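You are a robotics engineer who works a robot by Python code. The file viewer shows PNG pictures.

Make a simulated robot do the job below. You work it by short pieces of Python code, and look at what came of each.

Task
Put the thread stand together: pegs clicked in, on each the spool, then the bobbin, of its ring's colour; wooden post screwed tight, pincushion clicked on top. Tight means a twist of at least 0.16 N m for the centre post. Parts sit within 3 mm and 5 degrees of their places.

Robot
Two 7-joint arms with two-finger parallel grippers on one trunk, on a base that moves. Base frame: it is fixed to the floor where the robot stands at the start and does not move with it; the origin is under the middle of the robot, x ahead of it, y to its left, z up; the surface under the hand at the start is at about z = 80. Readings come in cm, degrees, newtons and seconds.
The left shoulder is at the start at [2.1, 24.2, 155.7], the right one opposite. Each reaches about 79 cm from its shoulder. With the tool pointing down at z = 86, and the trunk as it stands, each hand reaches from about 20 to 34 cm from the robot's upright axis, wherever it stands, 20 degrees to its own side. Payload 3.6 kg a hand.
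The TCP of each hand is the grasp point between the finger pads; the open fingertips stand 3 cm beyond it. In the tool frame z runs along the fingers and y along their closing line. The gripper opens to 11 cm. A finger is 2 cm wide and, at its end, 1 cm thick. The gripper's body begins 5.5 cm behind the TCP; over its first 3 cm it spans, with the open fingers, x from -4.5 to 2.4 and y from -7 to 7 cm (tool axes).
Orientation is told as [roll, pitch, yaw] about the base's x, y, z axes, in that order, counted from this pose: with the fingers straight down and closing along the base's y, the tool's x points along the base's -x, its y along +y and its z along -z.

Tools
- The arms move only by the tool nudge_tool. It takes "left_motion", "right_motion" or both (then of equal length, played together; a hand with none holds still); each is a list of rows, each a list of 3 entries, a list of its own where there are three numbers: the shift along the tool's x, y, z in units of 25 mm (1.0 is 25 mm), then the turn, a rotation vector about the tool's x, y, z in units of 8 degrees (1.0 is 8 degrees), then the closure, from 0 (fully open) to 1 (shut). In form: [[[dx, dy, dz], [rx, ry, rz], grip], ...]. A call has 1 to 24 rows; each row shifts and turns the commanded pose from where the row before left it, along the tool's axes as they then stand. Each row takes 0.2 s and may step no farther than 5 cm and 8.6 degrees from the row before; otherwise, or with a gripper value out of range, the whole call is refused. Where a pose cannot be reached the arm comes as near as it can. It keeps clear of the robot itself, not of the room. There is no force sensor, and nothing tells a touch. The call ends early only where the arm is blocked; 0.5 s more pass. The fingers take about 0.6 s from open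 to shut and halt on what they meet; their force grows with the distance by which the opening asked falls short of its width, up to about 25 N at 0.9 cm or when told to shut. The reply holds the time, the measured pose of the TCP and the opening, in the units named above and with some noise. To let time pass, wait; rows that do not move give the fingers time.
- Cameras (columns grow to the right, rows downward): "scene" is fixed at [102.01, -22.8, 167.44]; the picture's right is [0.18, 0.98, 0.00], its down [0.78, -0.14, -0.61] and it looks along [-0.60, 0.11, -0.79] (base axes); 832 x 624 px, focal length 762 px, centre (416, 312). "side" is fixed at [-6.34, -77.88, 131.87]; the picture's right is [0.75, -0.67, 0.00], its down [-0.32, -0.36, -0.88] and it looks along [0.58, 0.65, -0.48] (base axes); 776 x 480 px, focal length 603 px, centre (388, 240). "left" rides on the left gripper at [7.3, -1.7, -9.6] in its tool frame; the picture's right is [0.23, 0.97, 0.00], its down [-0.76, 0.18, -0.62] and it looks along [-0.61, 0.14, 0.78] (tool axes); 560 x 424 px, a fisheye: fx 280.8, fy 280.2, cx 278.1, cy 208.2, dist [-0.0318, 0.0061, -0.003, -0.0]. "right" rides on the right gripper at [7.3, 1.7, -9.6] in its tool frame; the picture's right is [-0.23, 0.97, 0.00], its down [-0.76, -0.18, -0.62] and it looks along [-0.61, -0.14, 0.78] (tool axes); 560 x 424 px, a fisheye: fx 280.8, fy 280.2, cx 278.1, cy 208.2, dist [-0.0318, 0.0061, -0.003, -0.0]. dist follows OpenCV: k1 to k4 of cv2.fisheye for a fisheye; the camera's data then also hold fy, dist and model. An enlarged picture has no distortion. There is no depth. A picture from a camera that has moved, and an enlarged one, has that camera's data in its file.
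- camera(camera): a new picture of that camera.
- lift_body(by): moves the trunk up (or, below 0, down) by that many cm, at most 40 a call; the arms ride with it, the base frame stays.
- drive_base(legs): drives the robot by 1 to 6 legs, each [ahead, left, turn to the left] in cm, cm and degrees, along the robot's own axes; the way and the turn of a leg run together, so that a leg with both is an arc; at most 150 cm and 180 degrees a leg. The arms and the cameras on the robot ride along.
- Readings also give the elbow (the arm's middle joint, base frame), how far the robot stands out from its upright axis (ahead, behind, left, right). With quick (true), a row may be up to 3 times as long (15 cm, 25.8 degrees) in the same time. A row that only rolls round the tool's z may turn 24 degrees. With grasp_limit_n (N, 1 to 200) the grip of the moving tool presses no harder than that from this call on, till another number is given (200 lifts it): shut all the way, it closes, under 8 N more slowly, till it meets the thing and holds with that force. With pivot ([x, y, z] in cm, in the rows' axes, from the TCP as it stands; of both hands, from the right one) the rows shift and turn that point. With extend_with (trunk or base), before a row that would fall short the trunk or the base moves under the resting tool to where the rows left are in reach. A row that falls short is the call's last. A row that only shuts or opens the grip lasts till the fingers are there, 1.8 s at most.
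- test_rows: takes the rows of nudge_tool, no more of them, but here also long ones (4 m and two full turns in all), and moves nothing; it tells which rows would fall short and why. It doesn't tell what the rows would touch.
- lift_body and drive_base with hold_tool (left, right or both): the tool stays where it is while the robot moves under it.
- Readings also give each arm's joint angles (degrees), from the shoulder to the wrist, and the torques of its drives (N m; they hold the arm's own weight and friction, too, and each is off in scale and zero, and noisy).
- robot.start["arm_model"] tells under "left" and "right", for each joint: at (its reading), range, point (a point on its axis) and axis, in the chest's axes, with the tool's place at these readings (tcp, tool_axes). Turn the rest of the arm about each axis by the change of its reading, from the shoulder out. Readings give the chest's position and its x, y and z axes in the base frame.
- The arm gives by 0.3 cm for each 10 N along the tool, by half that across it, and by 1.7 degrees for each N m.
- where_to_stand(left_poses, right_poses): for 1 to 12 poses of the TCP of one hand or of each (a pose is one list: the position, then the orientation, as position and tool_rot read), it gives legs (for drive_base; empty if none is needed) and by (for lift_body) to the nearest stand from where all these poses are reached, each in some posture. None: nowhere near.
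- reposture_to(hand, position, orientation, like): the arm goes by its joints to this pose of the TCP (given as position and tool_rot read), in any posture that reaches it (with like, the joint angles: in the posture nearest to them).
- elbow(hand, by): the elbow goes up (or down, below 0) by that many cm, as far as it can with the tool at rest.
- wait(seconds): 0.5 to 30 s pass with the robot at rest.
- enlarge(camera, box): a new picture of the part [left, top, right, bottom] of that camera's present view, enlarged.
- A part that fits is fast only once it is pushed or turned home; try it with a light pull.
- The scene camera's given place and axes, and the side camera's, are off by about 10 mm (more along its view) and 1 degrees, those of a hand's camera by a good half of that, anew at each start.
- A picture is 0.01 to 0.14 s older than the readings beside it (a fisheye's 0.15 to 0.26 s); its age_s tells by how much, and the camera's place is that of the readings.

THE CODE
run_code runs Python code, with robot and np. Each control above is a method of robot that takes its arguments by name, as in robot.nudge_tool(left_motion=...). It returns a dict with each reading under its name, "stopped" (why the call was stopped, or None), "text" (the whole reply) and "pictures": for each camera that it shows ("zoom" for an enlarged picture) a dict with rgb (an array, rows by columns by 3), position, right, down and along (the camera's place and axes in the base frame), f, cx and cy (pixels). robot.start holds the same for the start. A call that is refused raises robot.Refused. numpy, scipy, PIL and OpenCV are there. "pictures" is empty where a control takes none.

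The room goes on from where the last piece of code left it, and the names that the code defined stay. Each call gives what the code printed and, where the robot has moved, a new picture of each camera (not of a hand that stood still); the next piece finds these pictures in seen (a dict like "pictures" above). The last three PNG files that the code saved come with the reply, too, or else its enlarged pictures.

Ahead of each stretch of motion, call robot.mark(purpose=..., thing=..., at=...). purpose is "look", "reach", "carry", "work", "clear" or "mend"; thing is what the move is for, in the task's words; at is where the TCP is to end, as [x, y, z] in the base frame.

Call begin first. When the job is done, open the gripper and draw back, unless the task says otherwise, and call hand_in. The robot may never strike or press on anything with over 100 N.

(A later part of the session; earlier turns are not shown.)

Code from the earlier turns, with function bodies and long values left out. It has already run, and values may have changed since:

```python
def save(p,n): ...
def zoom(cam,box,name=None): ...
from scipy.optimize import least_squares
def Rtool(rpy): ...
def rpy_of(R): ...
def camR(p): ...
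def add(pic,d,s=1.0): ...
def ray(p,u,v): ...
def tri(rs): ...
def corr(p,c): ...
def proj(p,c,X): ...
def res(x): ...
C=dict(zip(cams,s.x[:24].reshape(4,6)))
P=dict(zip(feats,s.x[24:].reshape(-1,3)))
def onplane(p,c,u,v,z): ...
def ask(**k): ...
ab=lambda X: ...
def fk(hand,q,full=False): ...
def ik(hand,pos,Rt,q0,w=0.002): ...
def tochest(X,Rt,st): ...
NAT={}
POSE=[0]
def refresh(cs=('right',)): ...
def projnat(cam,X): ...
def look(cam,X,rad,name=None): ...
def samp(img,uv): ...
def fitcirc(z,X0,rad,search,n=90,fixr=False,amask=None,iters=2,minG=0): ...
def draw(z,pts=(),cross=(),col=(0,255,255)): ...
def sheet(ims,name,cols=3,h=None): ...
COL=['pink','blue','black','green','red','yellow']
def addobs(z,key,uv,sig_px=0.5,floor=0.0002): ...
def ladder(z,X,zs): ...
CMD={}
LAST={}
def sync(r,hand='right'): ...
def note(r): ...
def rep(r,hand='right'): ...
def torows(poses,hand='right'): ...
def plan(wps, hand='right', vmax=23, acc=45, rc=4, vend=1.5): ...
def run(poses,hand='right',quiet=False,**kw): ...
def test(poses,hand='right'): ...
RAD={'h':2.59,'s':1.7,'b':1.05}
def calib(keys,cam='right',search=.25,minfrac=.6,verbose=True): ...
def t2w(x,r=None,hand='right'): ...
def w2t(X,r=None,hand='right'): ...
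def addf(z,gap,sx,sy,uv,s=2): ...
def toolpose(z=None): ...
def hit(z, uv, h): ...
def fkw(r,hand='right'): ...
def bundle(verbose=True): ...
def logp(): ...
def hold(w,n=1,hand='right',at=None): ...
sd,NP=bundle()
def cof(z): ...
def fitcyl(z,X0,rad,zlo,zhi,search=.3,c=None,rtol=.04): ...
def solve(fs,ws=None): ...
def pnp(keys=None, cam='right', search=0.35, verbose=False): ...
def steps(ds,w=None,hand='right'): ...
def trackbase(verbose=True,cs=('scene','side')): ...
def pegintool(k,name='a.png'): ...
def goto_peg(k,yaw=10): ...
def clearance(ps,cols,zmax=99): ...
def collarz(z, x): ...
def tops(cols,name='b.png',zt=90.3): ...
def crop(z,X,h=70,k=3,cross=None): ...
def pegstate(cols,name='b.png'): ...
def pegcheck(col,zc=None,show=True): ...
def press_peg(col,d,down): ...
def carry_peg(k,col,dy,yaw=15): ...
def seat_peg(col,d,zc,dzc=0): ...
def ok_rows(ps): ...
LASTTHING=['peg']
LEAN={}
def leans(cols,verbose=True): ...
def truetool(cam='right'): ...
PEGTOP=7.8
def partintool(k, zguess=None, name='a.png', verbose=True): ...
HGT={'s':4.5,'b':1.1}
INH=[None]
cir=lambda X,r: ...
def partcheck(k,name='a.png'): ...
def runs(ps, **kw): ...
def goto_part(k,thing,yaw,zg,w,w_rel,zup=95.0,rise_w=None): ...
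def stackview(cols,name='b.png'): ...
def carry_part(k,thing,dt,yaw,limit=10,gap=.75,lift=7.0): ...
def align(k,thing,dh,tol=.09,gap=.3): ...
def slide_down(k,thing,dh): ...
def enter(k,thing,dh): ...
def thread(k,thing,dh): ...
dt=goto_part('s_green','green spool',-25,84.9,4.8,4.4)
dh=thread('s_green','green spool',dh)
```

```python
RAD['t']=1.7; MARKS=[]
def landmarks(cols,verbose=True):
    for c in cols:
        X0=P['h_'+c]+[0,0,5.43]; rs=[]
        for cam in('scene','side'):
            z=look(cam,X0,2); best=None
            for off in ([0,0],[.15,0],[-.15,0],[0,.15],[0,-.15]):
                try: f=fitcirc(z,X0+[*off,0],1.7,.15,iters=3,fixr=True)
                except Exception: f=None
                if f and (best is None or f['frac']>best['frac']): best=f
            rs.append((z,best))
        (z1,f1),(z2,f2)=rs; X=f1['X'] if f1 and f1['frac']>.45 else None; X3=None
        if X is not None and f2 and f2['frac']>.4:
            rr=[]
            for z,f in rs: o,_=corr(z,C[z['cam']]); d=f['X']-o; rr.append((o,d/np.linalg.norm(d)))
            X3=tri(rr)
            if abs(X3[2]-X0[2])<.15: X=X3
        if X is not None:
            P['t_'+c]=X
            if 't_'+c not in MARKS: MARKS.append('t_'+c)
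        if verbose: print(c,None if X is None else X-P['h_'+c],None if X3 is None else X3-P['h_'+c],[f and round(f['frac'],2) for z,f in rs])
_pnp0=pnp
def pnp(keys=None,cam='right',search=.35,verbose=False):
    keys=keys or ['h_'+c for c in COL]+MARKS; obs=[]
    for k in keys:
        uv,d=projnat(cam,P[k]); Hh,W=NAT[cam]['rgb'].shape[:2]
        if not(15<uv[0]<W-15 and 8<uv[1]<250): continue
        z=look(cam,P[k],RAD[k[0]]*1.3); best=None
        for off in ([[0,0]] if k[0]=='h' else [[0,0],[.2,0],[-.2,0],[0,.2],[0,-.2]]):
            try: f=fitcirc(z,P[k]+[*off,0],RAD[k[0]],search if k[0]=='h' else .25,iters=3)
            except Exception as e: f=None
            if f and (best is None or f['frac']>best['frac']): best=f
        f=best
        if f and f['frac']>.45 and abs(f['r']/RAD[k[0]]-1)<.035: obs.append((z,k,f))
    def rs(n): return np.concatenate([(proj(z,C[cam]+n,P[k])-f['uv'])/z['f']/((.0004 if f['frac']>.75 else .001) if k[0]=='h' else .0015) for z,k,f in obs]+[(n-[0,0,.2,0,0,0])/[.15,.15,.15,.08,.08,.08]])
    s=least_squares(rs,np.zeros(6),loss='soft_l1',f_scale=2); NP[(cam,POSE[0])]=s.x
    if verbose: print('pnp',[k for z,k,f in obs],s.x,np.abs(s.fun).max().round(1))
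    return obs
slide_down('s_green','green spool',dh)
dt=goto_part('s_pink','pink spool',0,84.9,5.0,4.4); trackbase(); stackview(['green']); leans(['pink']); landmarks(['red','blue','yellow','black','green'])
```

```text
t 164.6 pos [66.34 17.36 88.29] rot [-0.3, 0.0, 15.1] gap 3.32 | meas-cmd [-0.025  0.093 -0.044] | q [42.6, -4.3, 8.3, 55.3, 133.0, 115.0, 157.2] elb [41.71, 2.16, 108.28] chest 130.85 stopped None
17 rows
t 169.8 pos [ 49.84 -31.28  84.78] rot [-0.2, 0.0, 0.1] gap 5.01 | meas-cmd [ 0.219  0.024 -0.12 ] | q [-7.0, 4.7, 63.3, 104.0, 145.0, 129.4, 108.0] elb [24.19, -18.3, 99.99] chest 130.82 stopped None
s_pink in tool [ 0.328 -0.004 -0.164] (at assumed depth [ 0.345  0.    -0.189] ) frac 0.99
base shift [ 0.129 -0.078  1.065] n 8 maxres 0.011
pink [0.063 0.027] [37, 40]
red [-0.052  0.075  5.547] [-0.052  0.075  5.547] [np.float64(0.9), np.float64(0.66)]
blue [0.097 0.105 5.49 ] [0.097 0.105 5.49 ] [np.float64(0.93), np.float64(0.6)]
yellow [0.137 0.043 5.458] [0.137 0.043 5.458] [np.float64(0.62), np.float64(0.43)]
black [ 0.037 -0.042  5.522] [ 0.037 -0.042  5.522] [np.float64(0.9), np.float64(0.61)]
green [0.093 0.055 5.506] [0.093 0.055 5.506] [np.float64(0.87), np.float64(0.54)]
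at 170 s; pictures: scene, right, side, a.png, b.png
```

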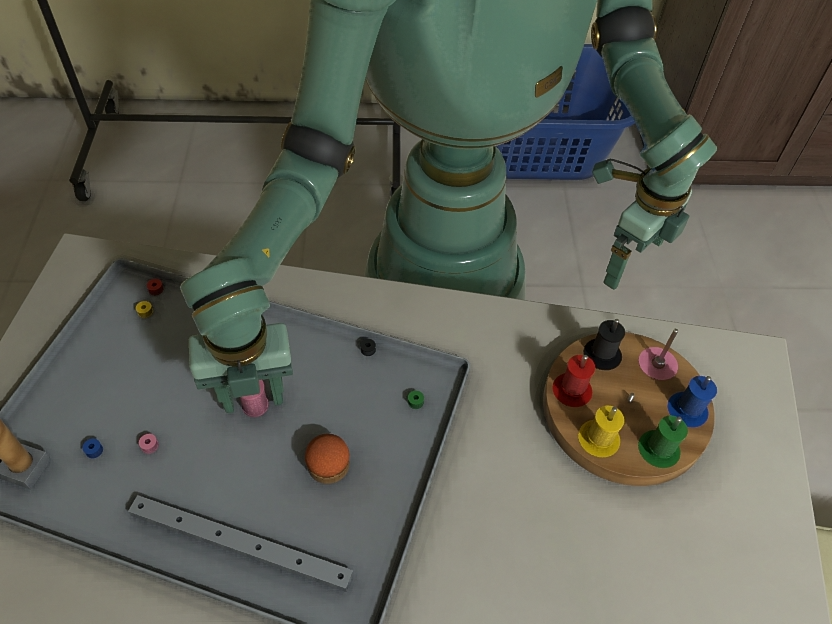

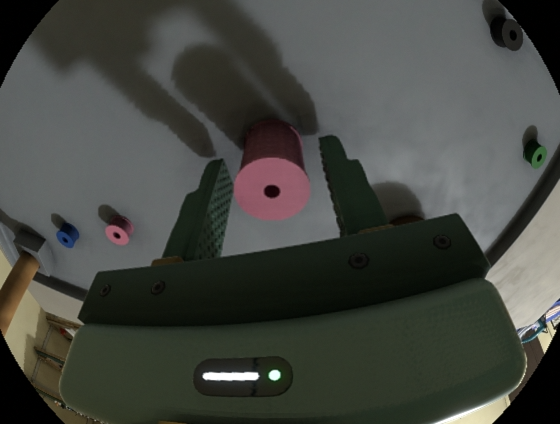

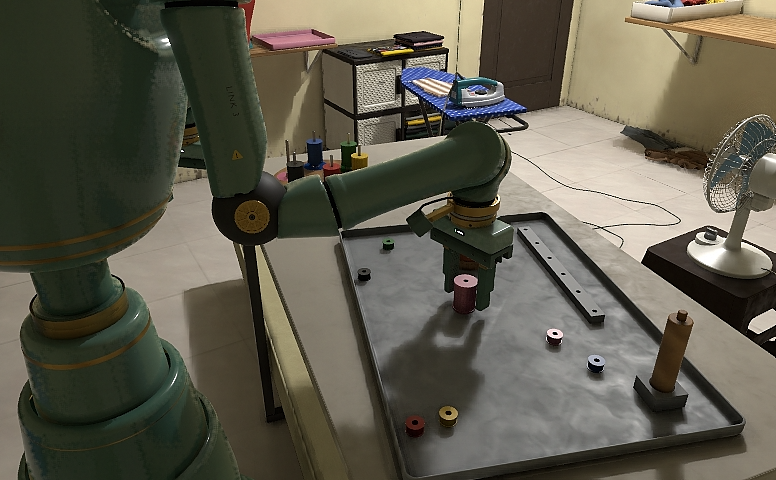

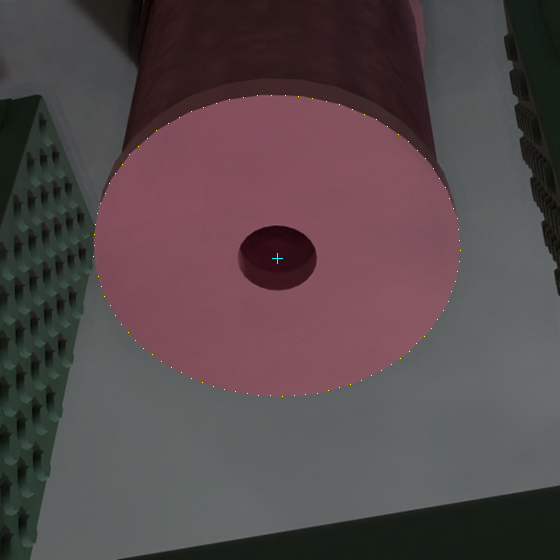

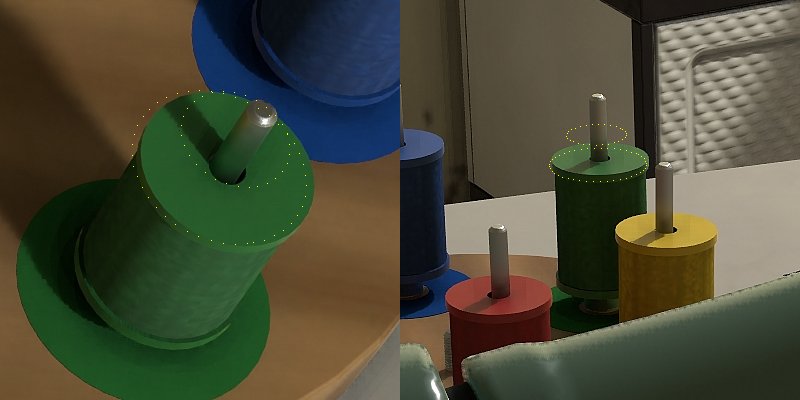

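```python
leans(COL)
dh=carry_part('s_pink','pink spool',dt,20); dh=thread('s_pink','pink spool',dh)
```

```text
pink [0.063 0.027] [37, 40]
blue [0.09  0.062] [6, 17]
black [0.05  0.048] [48, 18]
green [0.09  0.071] [8, 12]
red [0.016 0.052] [34, 10]
yellow [ 0.249 -0.007] [45, 25]
t 171.4 pos [ 49.43 -31.28  84.78] rot [-0.1, 0.1, 0.2] gap 3.33 | meas-cmd [ 0.038  0.027 -0.12 ] | q [-7.3, 4.5, 63.4, 104.3, 145.0, 129.6, 107.7] elb [23.64, -18.33, 99.87] chest 130.82 stopped None
s_pink in tool [ 0.035 -0.006 -0.148] (at assumed depth [ 0.046 -0.003 -0.164] ) frac 0.87
16 rows
t 175.2 pos [54.41 21.99 95.92] rot [-0.3, 0.3, 19.9] gap 3.33 | meas-cmd [-0.147 -0.149  0.165] | q [35.5, 3.8, -24.6, 86.6, 133.7, 152.2, 158.0] elb [40.05, -1.82, 105.62] chest 130.8 stopped None
rings 7 tool [54.519 21.983 95.45 ] -reading [ 0.109 -0.007 -0.47 ] in hand [ 0.011 -0.009 -0.136] 
  bottom - peg top [ 0.022 -0.138  0.703]
t 176.3 pos [54.38 22.11 95.4 ] rot [-0.3, 0.3, 19.9] gap 3.33 | meas-cmd [-0.165 -0.105  0.047] | q [34.6, 1.2, -21.8, 85.7, 129.8, 151.8, 155.3] elb [39.61, -0.85, 105.15] chest 130.68 stopped None
rings 7 tool [54.569 22.258 95.025] -reading [ 0.189  0.148 -0.375] in hand [ 0.013 -0.008 -0.14 ] 
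  bottom - peg top [0.074 0.129 0.282]
t 177.4 pos [54.35 22.16 95.24] rot [-0.3, 0.3, 19.9] gap 3.33 | meas-cmd [-0.154  0.016 -0.113] | q [34.3, 1.3, -21.7, 85.9, 129.7, 151.8, 155.2] elb [39.51, -1.09, 105.13] chest 130.68 stopped None
rings 7 tool [54.516 22.134 94.935] -reading [ 0.166 -0.026 -0.305] in hand [ 0.016 -0.008 -0.145] 
  bottom - peg top [0.02  0.007 0.196]
t 178.7 pos [54.21 22.2  94.32] rot [-0.3, 0.4, 19.9] gap 3.37 | meas-cmd [-0.278  0.062 -0.118] | q [33.2, -0.1, -20.2, 84.9, 129.6, 149.0, 155.8] elb [38.64, -0.51, 104.87] chest 130.68 stopped None
rings 8 tool [54.424 22.148 94.045] -reading [ 0.214 -0.052 -0.275] in hand [ 0.016 -0.008 -0.145] 
  bottom - peg top [-0.074  0.021 -0.693]
at 179 s; pictures: scene, right, side, a.png
```

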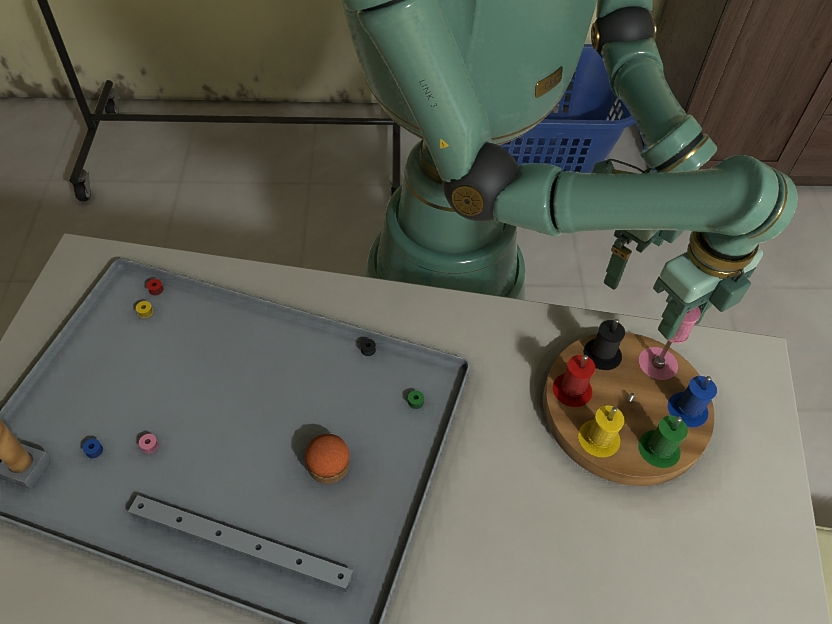

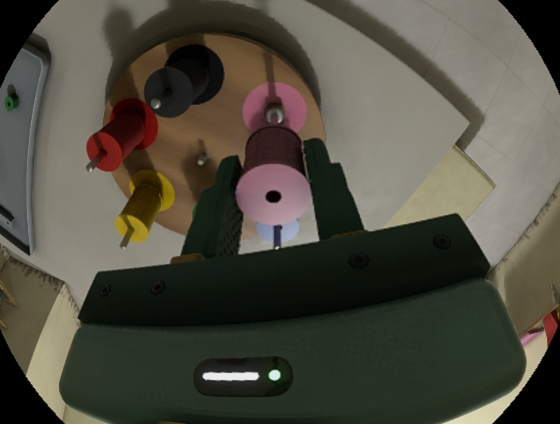

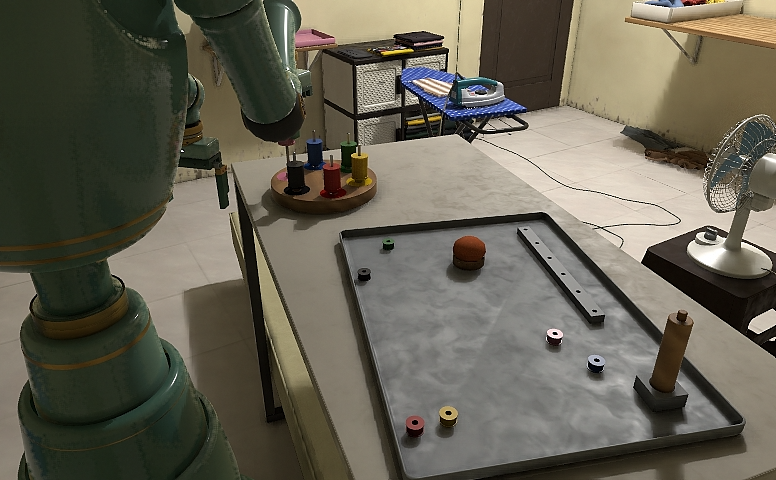

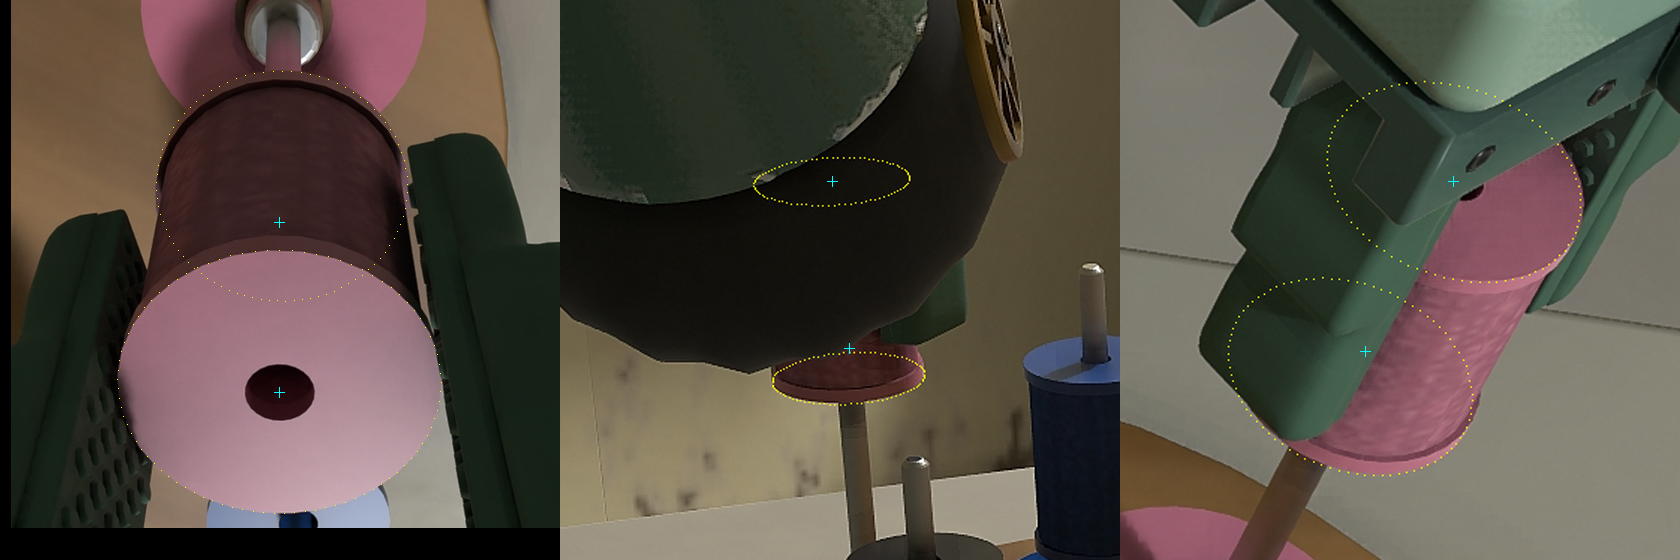

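```python
HGT['b']=1.2
slide_down('s_pink','pink spool',dh)
dt=goto_part('b_green','green bobbin',5,83.6,3.4,4.4); trackbase(); stackview(['pink']); leans(COL); landmarks(COL)
```

```text
t 180.2 pos [54.34 22.2  88.07] rot [-0.4, 0.4, 19.9] gap 3.37 | meas-cmd [-0.12   0.09  -0.111] | q [28.5, -8.9, -8.9, 75.9, 129.7, 128.2, 160.0] elb [34.53, 1.38, 104.16] chest 130.69 stopped None
13 rows
t 184.6 pos [ 52.93 -10.67  83.64] rot [-0.2, 0.0, 5.2] gap 3.44 | meas-cmd [-0.081  0.042  0.04 ] | q [-4.8, 1.8, 27.7, 108.7, 139.8, 127.8, 137.9] elb [24.42, -14.51, 99.26] chest 130.84 stopped None
b_green in tool [0.102 0.021 2.206] (at assumed depth [0.171 0.039 2.084] ) frac 0.98
base shift [ 0.13  -0.079  1.061] n 7 maxres 0.011
pink [0.055 0.145] [37, 24]
blue [0.09  0.062] [5, 16]
black [0.05  0.048] [7, 18]
green [0.09  0.071] [0, 12]
red [0.016 0.052] [0, 11]
yellow [ 0.249 -0.007] [1, 26]
pink [0.025 0.179 5.485] [0.025 0.179 5.485] [np.float64(0.68), np.float64(0.52)]
blue [0.089 0.112 5.494] [0.089 0.112 5.494] [np.float64(0.93), np.float64(0.59)]
black [-0.132  0.103  5.368] [-0.132  0.103  5.368] [np.float64(0.91), np.float64(0.44)]
green [0.059 0.093 5.43 ] None [np.float64(0.89), np.float64(0.39)]
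red [-0.119  0.123  5.43 ] None [np.float64(0.9), np.float64(0.31)]
yellow [0.155 0.015 5.43 ] None [np.float64(0.59), np.float64(0.24)]
at 185 s; pictures: scene, right, side, a.png, b.png
```

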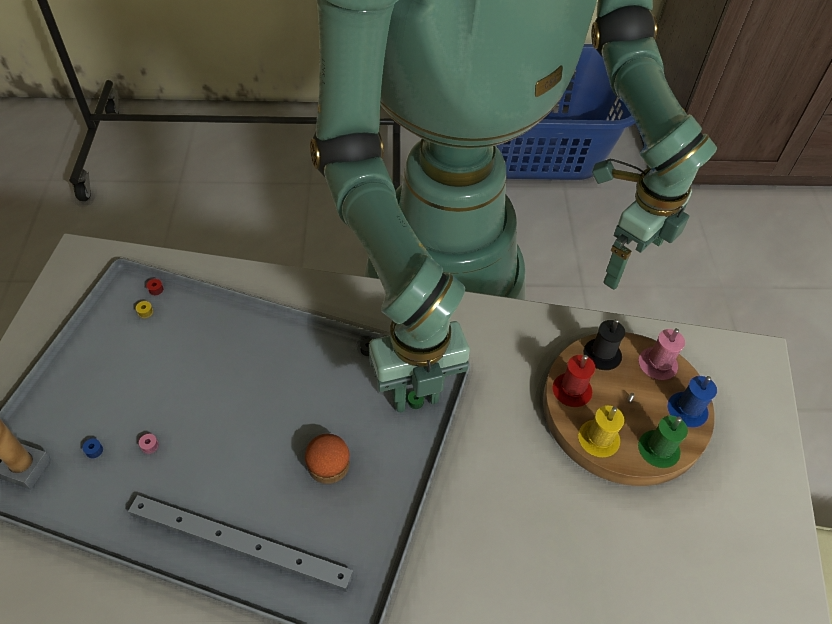

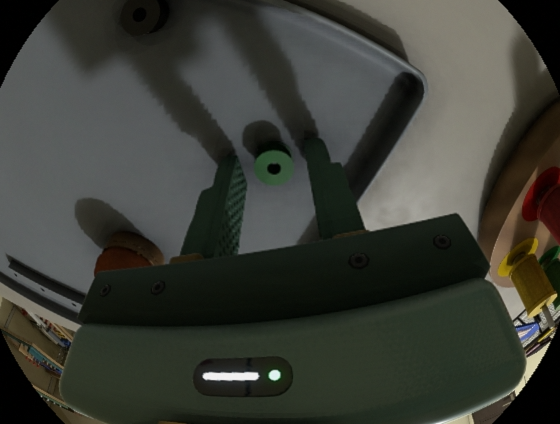

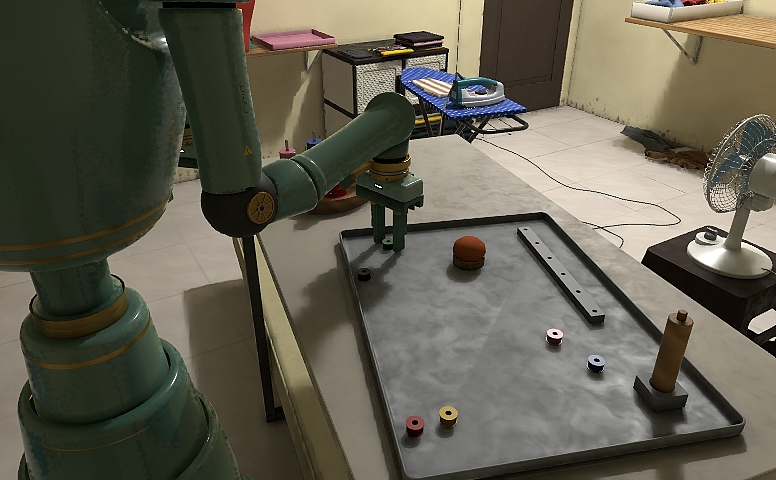

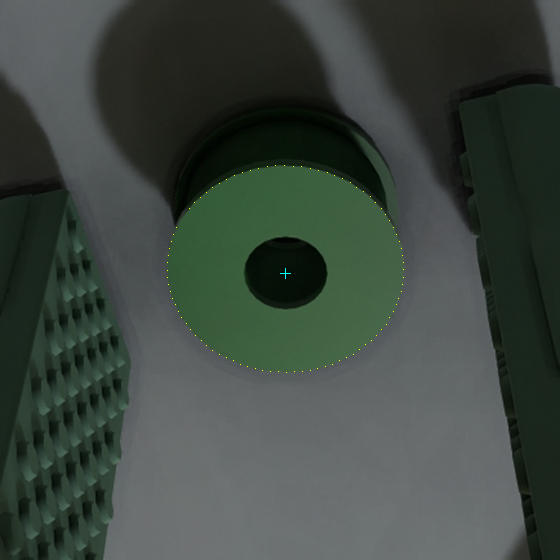

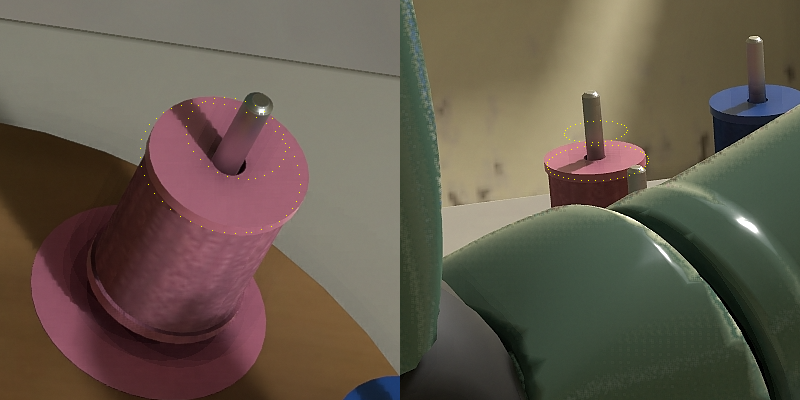

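```python
for c,v in dict(red=[-0.052,0.075,5.547],blue=[0.093,0.108,5.49],yellow=[0.137,0.043,5.458],black=[0.037,-0.042,5.522],green=[0.093,0.055,5.506],pink=[0.025,0.179,5.485]).items(): P['t_'+c]=P['h_'+c]+v
HGT['b']=1.15
dh=carry_part('b_green','green bobbin',dt,15,limit=8,lift=7.5); dh=thread('b_green','green bobbin',dh)
```

```text
t 186.0 pos [ 52.93 -10.68  83.61] rot [-0.2, 0.0, 5.2] gap 2.01 | meas-cmd [-0.079  0.014  0.01 ] | q [-4.7, 1.8, 27.7, 108.6, 139.7, 127.8, 137.8] elb [24.49, -14.45, 99.42] chest 130.84 stopped None
b_green in tool [ 0.108 -0.001  2.118] (at assumed depth [ 0.058 -0.014  2.206] ) frac 0.66
12 rows
t 189.1 pos [66.47 17.3  94.43] rot [-0.3, -0.1, 15.2] gap 1.99 | meas-cmd [-0.096 -0.104 -0.156] | q [43.8, -1.6, 2.4, 64.9, 127.9, 133.0, 149.1] elb [42.56, 1.53, 109.29] chest 130.82 stopped None
rings 6 tool [66.627 17.421 94.225] -reading [ 0.157  0.121 -0.205] in hand [ 0.108 -0.003  2.107] 
  bottom - peg top [0.129 0.03  0.669]
t 190.2 pos [66.41 17.25 94.11] rot [-0.3, 0.0, 15.2] gap 1.99 | meas-cmd [-0.085 -0.138 -0.107] | q [43.3, -1.8, 2.9, 64.9, 128.0, 132.1, 149.4] elb [42.43, 1.83, 108.68] chest 130.82 stopped None
rings 6 tool [66.584 17.33  93.776] -reading [ 0.174  0.08  -0.334] in hand [ 0.1   -0.005  2.121] 
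  bottom - peg top [ 0.088 -0.062  0.207]
t 191.5 pos [66.21 17.35 93.23] rot [-0.3, 0.0, 15.2] gap 2.04 | meas-cmd [-0.215 -0.087 -0.218] | q [42.9, -2.5, 3.8, 64.1, 128.3, 129.9, 150.4] elb [41.9, 1.86, 108.59] chest 130.82 stopped None
rings 6 tool [66.364 17.411 92.939] -reading [ 0.154  0.061 -0.291] in hand [ 0.097 -0.005  2.128] 
  bottom - peg top [-0.133  0.024 -0.638]
at 192 s; pictures: scene, right, side, a.png
```

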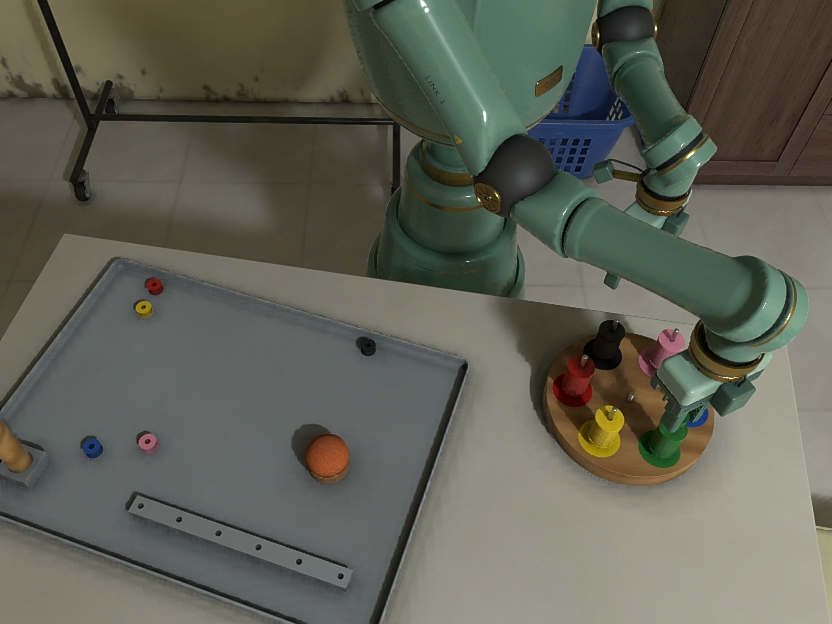

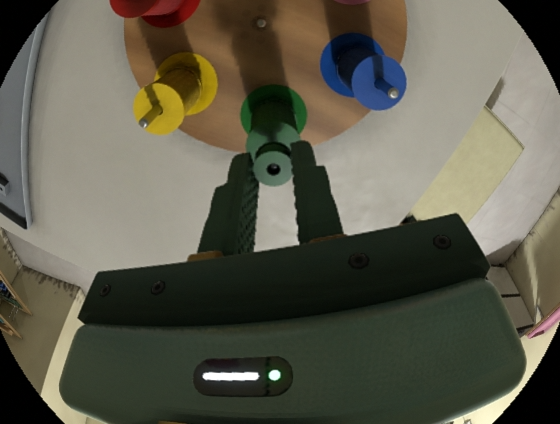

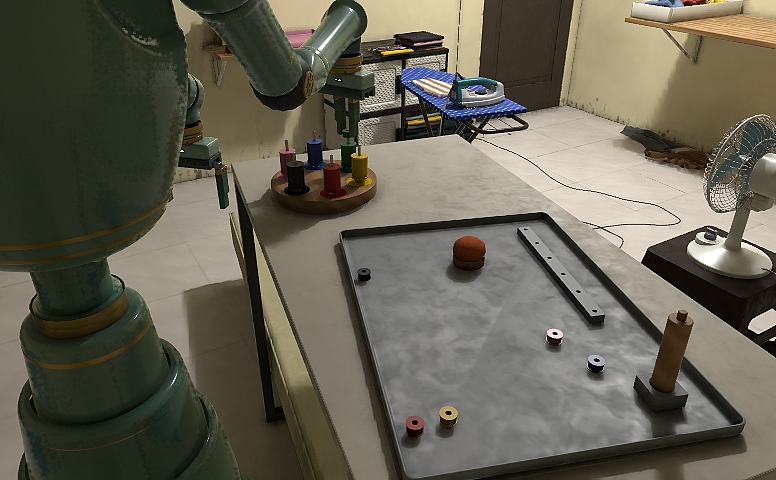

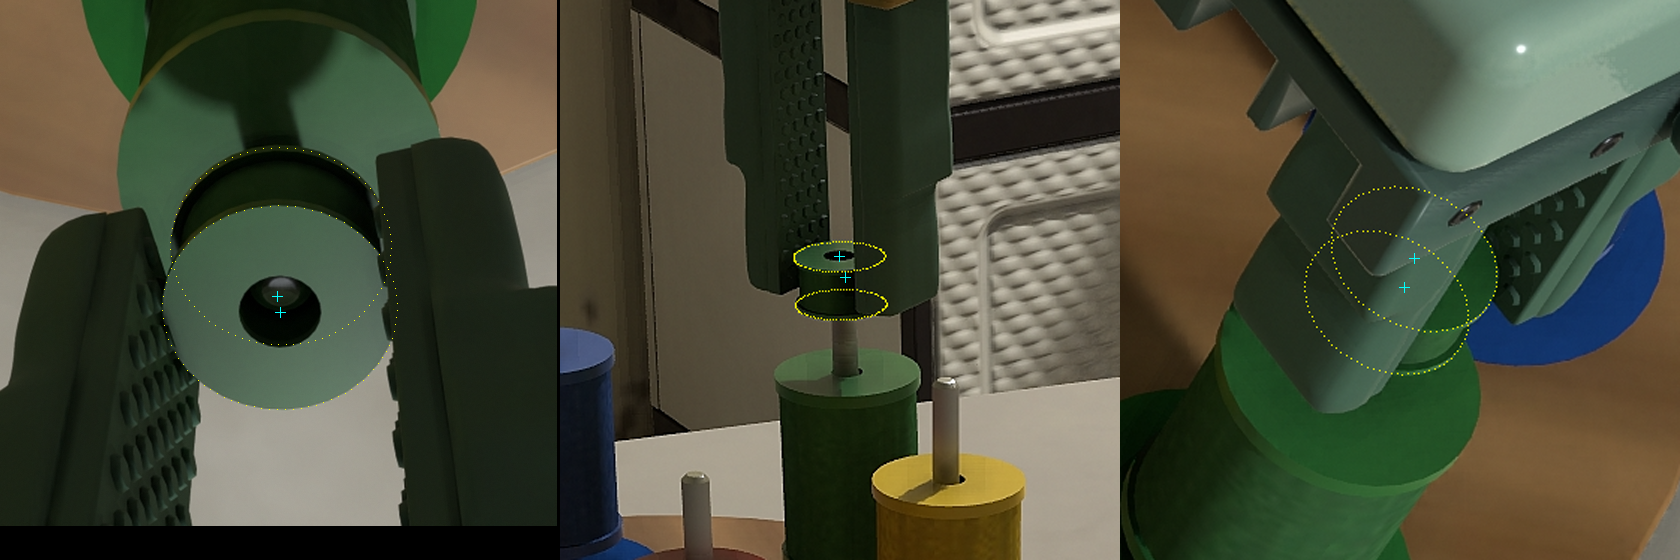

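```python
def slide_down(k,thing,dh):
    col=k[2:]; down=PEGTOP+dh[2]-5.53
    tgt=CMD['right'][0]+[*(-(LEAN[col]+dh[:2])*.6),-down]; robot.mark(purpose='carry',thing=thing,at=list(tgt))
    r=run(plan([(tgt,)],vmax=6,acc=15,vend=.5),grasp_limit_n=3)
    if 't_'+col in MARKS: MARKS.remove('t_'+col)
    return r
def leans(cols,verbose=True,zlo=89.45):
    for c in cols:
        H=P['h_'+c]; zs=[look('side',H+[0,0,6],1),look('scene',H+[0,0,6],1)]
        fs=[fitcyl(z,H,.3,zlo,89.95,search=.4,rtol=.01) for z in zs]; hi=solve(fs)[0]; new=(hi-H[:2])*7.8/7.2
        good=min(f['score'] for f in fs)>6
        if good: LEAN[c]=new
        if verbose: print(c,LEAN.get(c),'updated' if good else 'kept',[round(f['score']) for f in fs])
slide_down('b_green','green bobbin',dh)
dt=goto_part('b_black','black bobbin',-5,83.55,3.3,3.0); trackbase(); stackview(['green']); leans(['black'])
```

```text
t 192.4 pos [66.26 17.36 91.54] rot [-0.3, 0.0, 15.1] gap 2.04 | meas-cmd [-0.192 -0.021 -0.275] | q [42.6, -2.8, 4.5, 61.4, 130.7, 125.1, 153.2] elb [41.76, 1.79, 108.48] chest 130.79 stopped None
14 rows
t 196.9 pos [ 43.51 -15.39  83.42] rot [0.0, -0.1, -5.1] gap 3.3 | meas-cmd [-0.198  0.112 -0.13 ] | q [-22.1, -5.4, 32.8, 122.2, 148.3, 120.5, 148.0] elb [14.54, -17.23, 101.15] chest 130.77 stopped None
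b_black in tool [ 0.078 -0.024  1.877] (at assumed depth [ 0.085 -0.022  1.864] ) frac 0.92
base shift [ 0.13  -0.078  1.065] n 6 maxres 0.011
black [0.05  0.048] kept [3, 29]
at 197 s; pictures: scene, right, side, a.png, b.png
```

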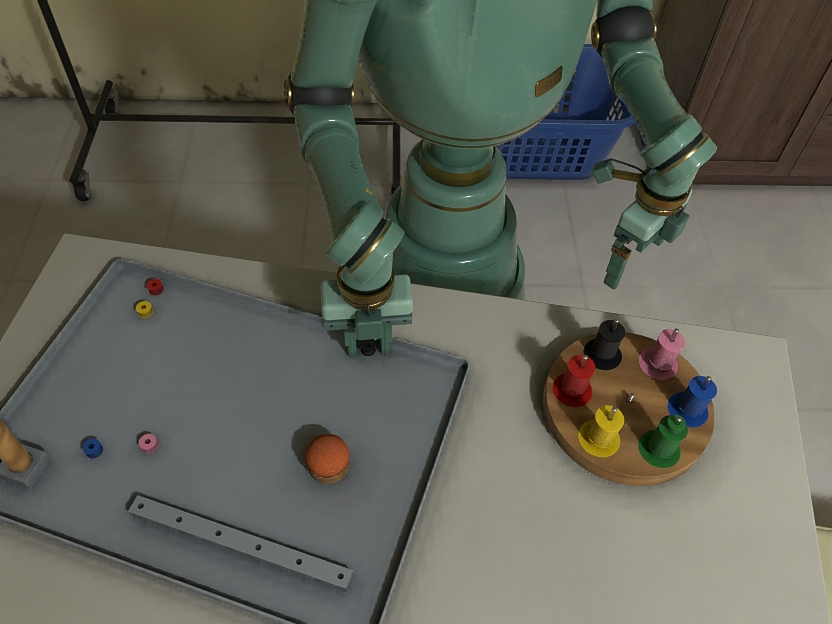

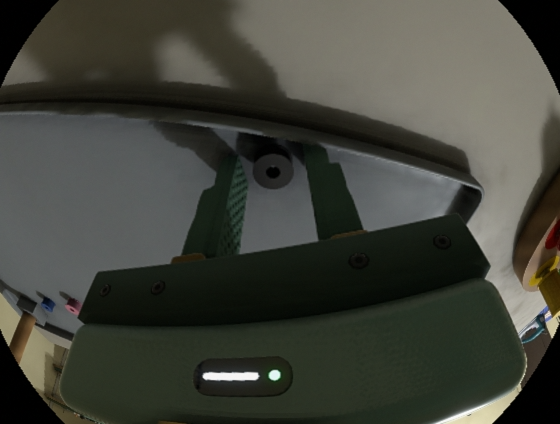

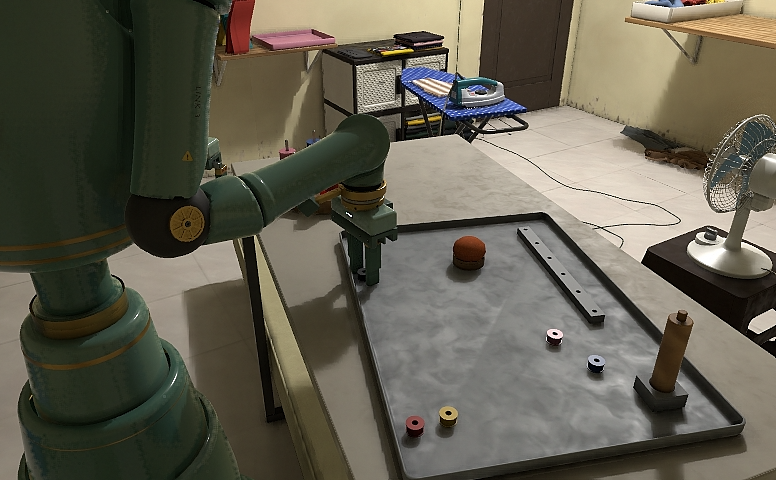

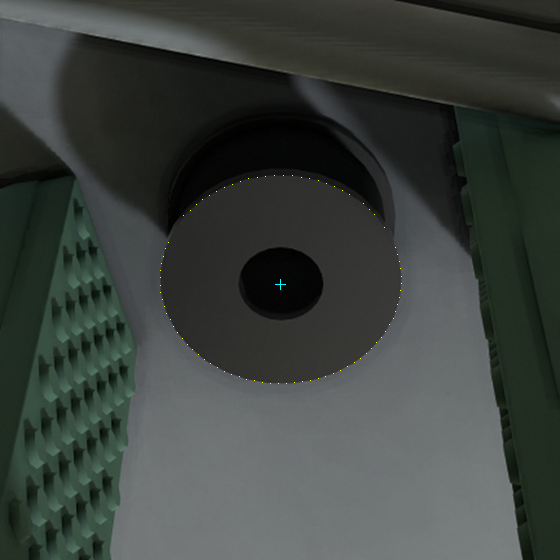

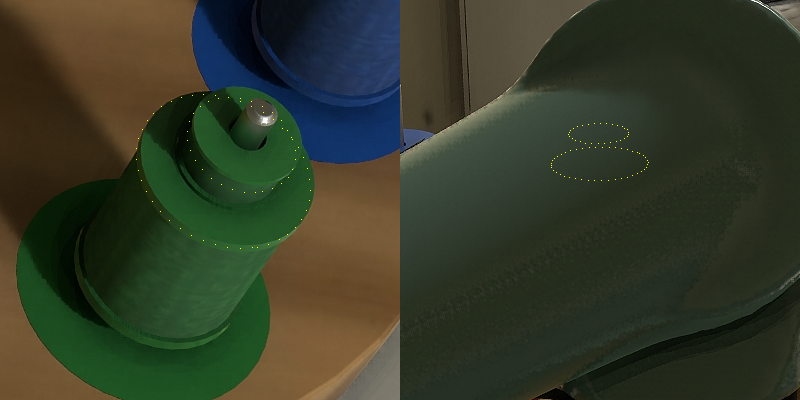

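```python
def carry_part(k,thing,dt,yaw,limit=8,gap=.7,lift=7.5):
    col=k[2:]; rad=RAD[k[0]]; R=CMD['right'][1]; dd=R@[0,dt[1]*.75,0]*[1,1,0]
    assert abs(dt[1])<.5 and abs(dt[0])<.55
    if abs(dt[0])>.25: dd=dd+R@[dt[0]*.7,0,0]*[1,1,0]
    if dt[2]<2.0: dd[2]=2.05-dt[2]
    if dt[2]>2.3: dd[2]=2.15-dt[2]
    robot.mark(purpose='reach',thing=thing,at=list(CMD['right'][0]+dd))
    ps=steps([dd],w=2*rad+.7); r=run(ps+hold(0,1,at=ps[-1]),grasp_limit_n=limit); assert 2*rad-.45<r['right_finger_gap']<2*rad+.1
    refresh(); dt=partintool(k,dt[2]+dd[2],name=None); INH[0]=dt
    p0=CMD['right'][0].copy(); top=P['h_'+col]+[*LEAN[col],PEGTOP]
    tgt=top+[0,0,gap+HGT[k[0]]]-Rtool([0,0,yaw])@dt+[.03,.03,.27]; zup=tgt[2]+1.5; y0=rpy_of(R)[2]
    mid=p0+(tgt-p0)*.55; mid[2]=zup
    ps=plan([([p0[0],p0[1],p0[2]+lift],),(mid,y0+(yaw-y0)*.55),([tgt[0],tgt[1],zup],yaw),(tgt,yaw)],rc=[3.5,8,1.2]); print(len(ps),'rows'); assert ok_rows(ps)
    robot.mark(purpose='carry',thing=thing,at=list(tgt)); runs(ps); return partcheck(k)
dh=carry_part('b_black','black bobbin',dt,20); dh=thread('b_black','black bobbin',dh)
```

```text
t 198.2 pos [ 43.45 -15.51  83.55] rot [0.0, 0.0, -5.1] gap 2.01 | meas-cmd [-0.257  0.011 -0.173] | q [-22.1, -5.2, 32.8, 122.4, 148.1, 121.1, 147.7] elb [14.77, -17.25, 101.48] chest 130.77 stopped None
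b_black in tool [0.283 0.043 1.701] (at assumed depth [ 0.082 -0.009  2.05 ] ) frac 0.57
12 rows
t 201.3 pos [51.82 15.23 93.94] rot [-0.4, 0.0, 20.0] gap 2.01 | meas-cmd [-0.17  -0.102 -0.179] | q [24.6, 12.6, -24.4, 102.2, 134.5, 155.8, 157.1] elb [38.74, -8.58, 102.98] chest 130.83 stopped None
rings 7 tool [52.037 15.302 93.702] -reading [ 0.217  0.072 -0.238] in hand [ 0.065 -0.01   2.012] 
  bottom - peg top [0.31  0.004 0.242]
t 202.4 pos [51.67 15.45 94.01] rot [-0.4, 0.0, 20.0] gap 2.01 | meas-cmd [-0.091  0.121 -0.109] | q [24.5, 12.5, -24.8, 102.5, 134.3, 156.2, 157.3] elb [38.74, -8.58, 102.98] chest 130.83 stopped None
rings 6 tool [51.756 15.394 93.725] -reading [ 0.086 -0.056 -0.285] in hand [ 0.066 -0.01   2.011] 
  bottom - peg top [0.028 0.1   0.266]
t 203.7 pos [51.42 15.16 93.18] rot [-0.4, 0.0, 20.0] gap 2.05 | meas-cmd [-0.318 -0.089 -0.086] | q [22.8, 11.2, -23.4, 102.0, 133.9, 153.8, 157.3] elb [38.14, -8.52, 102.49] chest 130.83 stopped None
rings 7 tool [51.591 15.222 92.801] -reading [ 0.171  0.062 -0.379] in hand [ 0.061 -0.011  2.018] 
  bottom - peg top [-0.135 -0.071 -0.665]
at 204 s; pictures: scene, right, side, a.png
```

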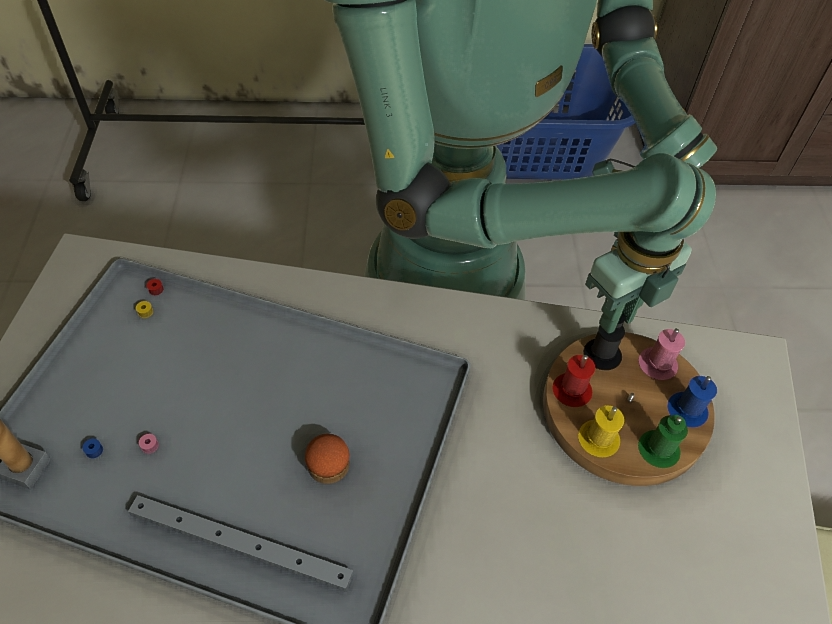

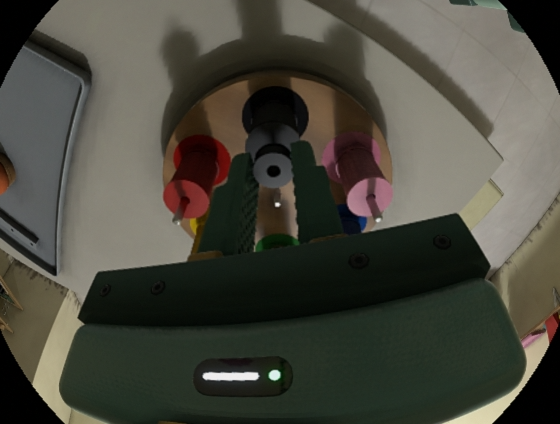

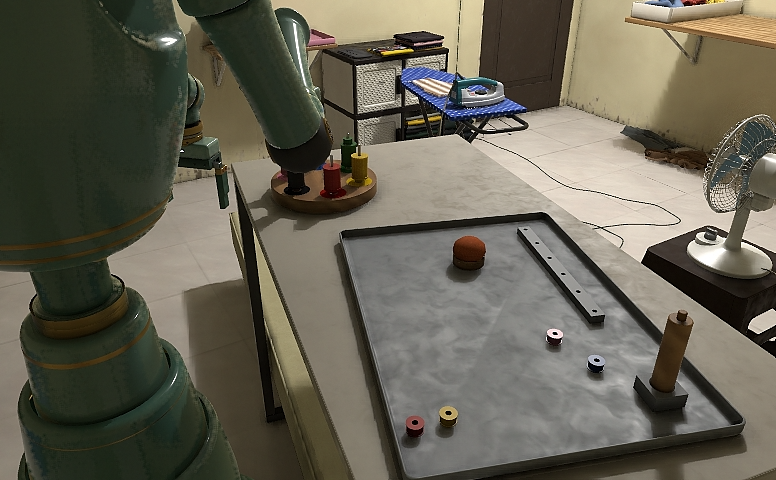

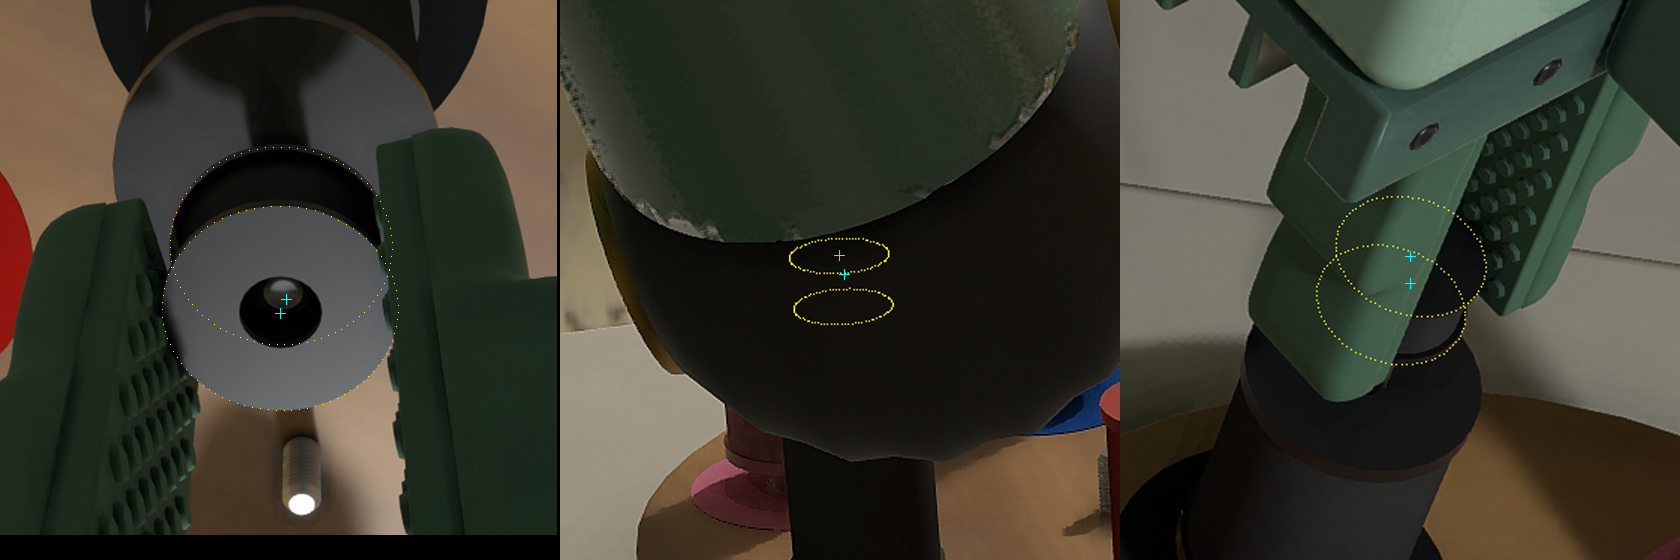

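```python
def carry_part(k,thing,dt,yaw,limit=8,gap=.7,lift=7.5):
    col=k[2:]; rad=RAD[k[0]]; R=CMD['right'][1]; dd=R@[0,dt[1]*.75,0]*[1,1,0]
    assert abs(dt[1])<.5 and abs(dt[0])<.55
    if abs(dt[0])>.25: dd=dd+R@[dt[0]*.7,0,0]*[1,1,0]
    if dt[2]<2.0: dd[2]=2.05-dt[2]
    if dt[2]>2.3: dd[2]=2.15-dt[2]
    robot.mark(purpose='reach',thing=thing,at=list(CMD['right'][0]+dd))
    ps=steps([dd],w=2*rad+.7); r=run(ps+hold(0,1,at=ps[-1]),grasp_limit_n=limit); assert 2*rad-.45<r['right_finger_gap']<2*rad+.1
    pre=dt-dd@R; pre[1]=0; refresh(); dt=partintool(k,pre[2],name=None)
    if np.linalg.norm(dt-pre)>.25: dt=pre
    INH[0]=dt
    p0=CMD['right'][0].copy(); top=P['h_'+col]+[*LEAN[col],PEGTOP]
    tgt=top+[0,0,gap+HGT[k[0]]]-Rtool([0,0,yaw])@dt+[.03,.03,.33]; zup=tgt[2]+1.5; y0=rpy_of(R)[2]
    mid=p0+(tgt-p0)*.55; mid[2]=zup
    ps=plan([([p0[0],p0[1],p0[2]+lift],),(mid,y0+(yaw-y0)*.55),([tgt[0],tgt[1],zup],yaw),(tgt,yaw)],rc=[3.5,8,1.2]); print(len(ps),'rows'); assert ok_rows(ps)
    robot.mark(purpose='carry',thing=thing,at=list(tgt)); runs(ps); return partcheck(k)
slide_down('b_black','black bobbin',dh)
dt=goto_part('b_red','red bobbin',-27,83.62,3.3,3.0); trackbase(); stackview(['black','green']); leans(['red','yellow','blue','pink'])
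```

```text
t 204.6 pos [51.63 15.21 91.42] rot [-0.4, 0.1, 20.0] gap 2.04 | meas-cmd [-0.16  -0.053 -0.241] | q [20.6, 6.9, -19.2, 99.5, 131.0, 149.7, 155.0] elb [35.94, -7.39, 101.81] chest 130.78 stopped None
right hand would fall short: row 8, 9, 14, 15, 16, 17, 18, 19 (row 8: joint 4 at its end (1 is at the shoulder); short by 0.6 cm and 1.0 degrees; another posture of the arm reaches the last pose; with extend_with the robot looks for a place from which the rows are in reach)
19 rows
Traceback (most recent call last):
  File "code62", line 19, in <module>
    dt=goto_part('b_red','red bobbin',-27,83.62,3.3,3.0); trackbase(); stackview(['black','green']); leans(['red','yellow','blue','pink'])
  File "code50", line 11, in goto_part
    assert good
           ^^^^
AssertionError
at 205 s; pictures: scene, right, side
```

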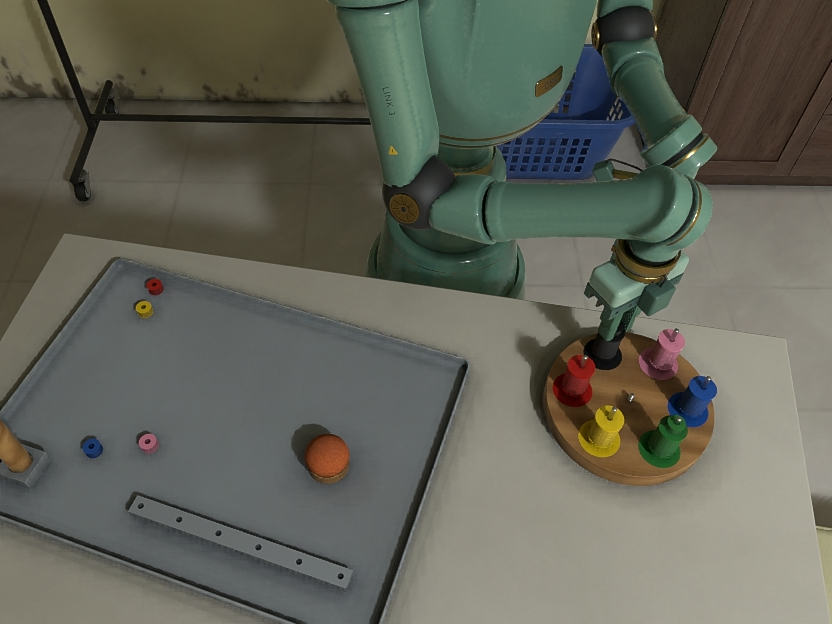

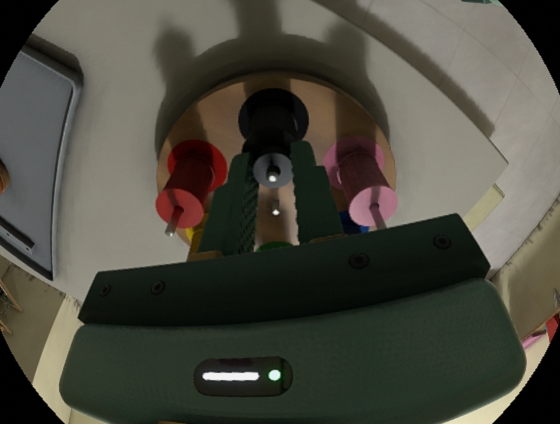

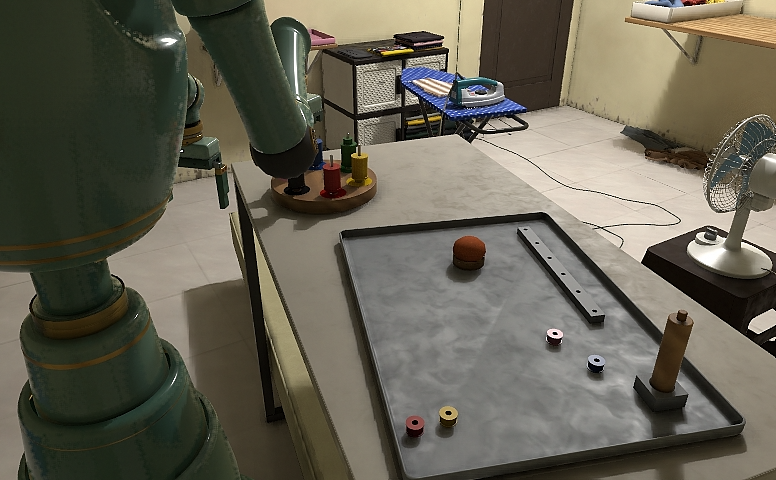

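```python
def plan_goto(k,yaw,zg,w,w_rel,zup=95.0,via=None):
    p0=CMD['right'][0].copy(); X=P[k]; tgt=np.array([X[0]+.05,X[1],zg])
    st=steps([[0,0,0],[0,0,.3]],w=w_rel); sv=list(CMD['right']); CMD['right']=list(st[-1]); zt=max(zg+6.5,91.0); y0=rpy_of(sv[1])[2]
    mids=[([p0[0]+(tgt[0]-p0[0])*.35,p0[1]+(tgt[1]-p0[1])*.35,zup],y0*.65+yaw*.35,None)] if via is None else via
    ps=plan([([p0[0],p0[1],zup],None,w_rel)]+mids+[([tgt[0],tgt[1],zt],yaw,w),(tgt,yaw,w)],rc=[2.0]+[14]*len(mids)+[3]); good=ok_rows(ps); CMD['right']=sv; print(len(ps),'rows',good)
    return st,ps,good,tgt
def goto_part(k,thing,yaw,zg,w,w_rel,zup=95.0,via=None):
    p0=CMD['right'][0].copy(); st,ps,good,tgt=plan_goto(k,yaw,zg,w,w_rel,zup,via); assert good
    robot.mark(purpose='clear',thing=LASTTHING[0],at=[p0[0],p0[1],zup]); run(st,quiet=True,grasp_limit_n=200)
    robot.mark(purpose='reach',thing=thing,at=list(tgt)); runs(ps); LASTTHING[0]=thing
    refresh(['right','scene','side'])
    if k[0] in 'sb': return partintool(k,LAST['right_position'][2]-.22-P[k][2])
for yaw in(-27,-45):
    _=plan_goto('b_red',yaw,83.62,3.3,3.0,via=[([50,-8,95],0),([44,-34,92],yaw*.7)])
```

```text
20 rows True
20 rows True
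at 205 s; pictures: scene, side
```

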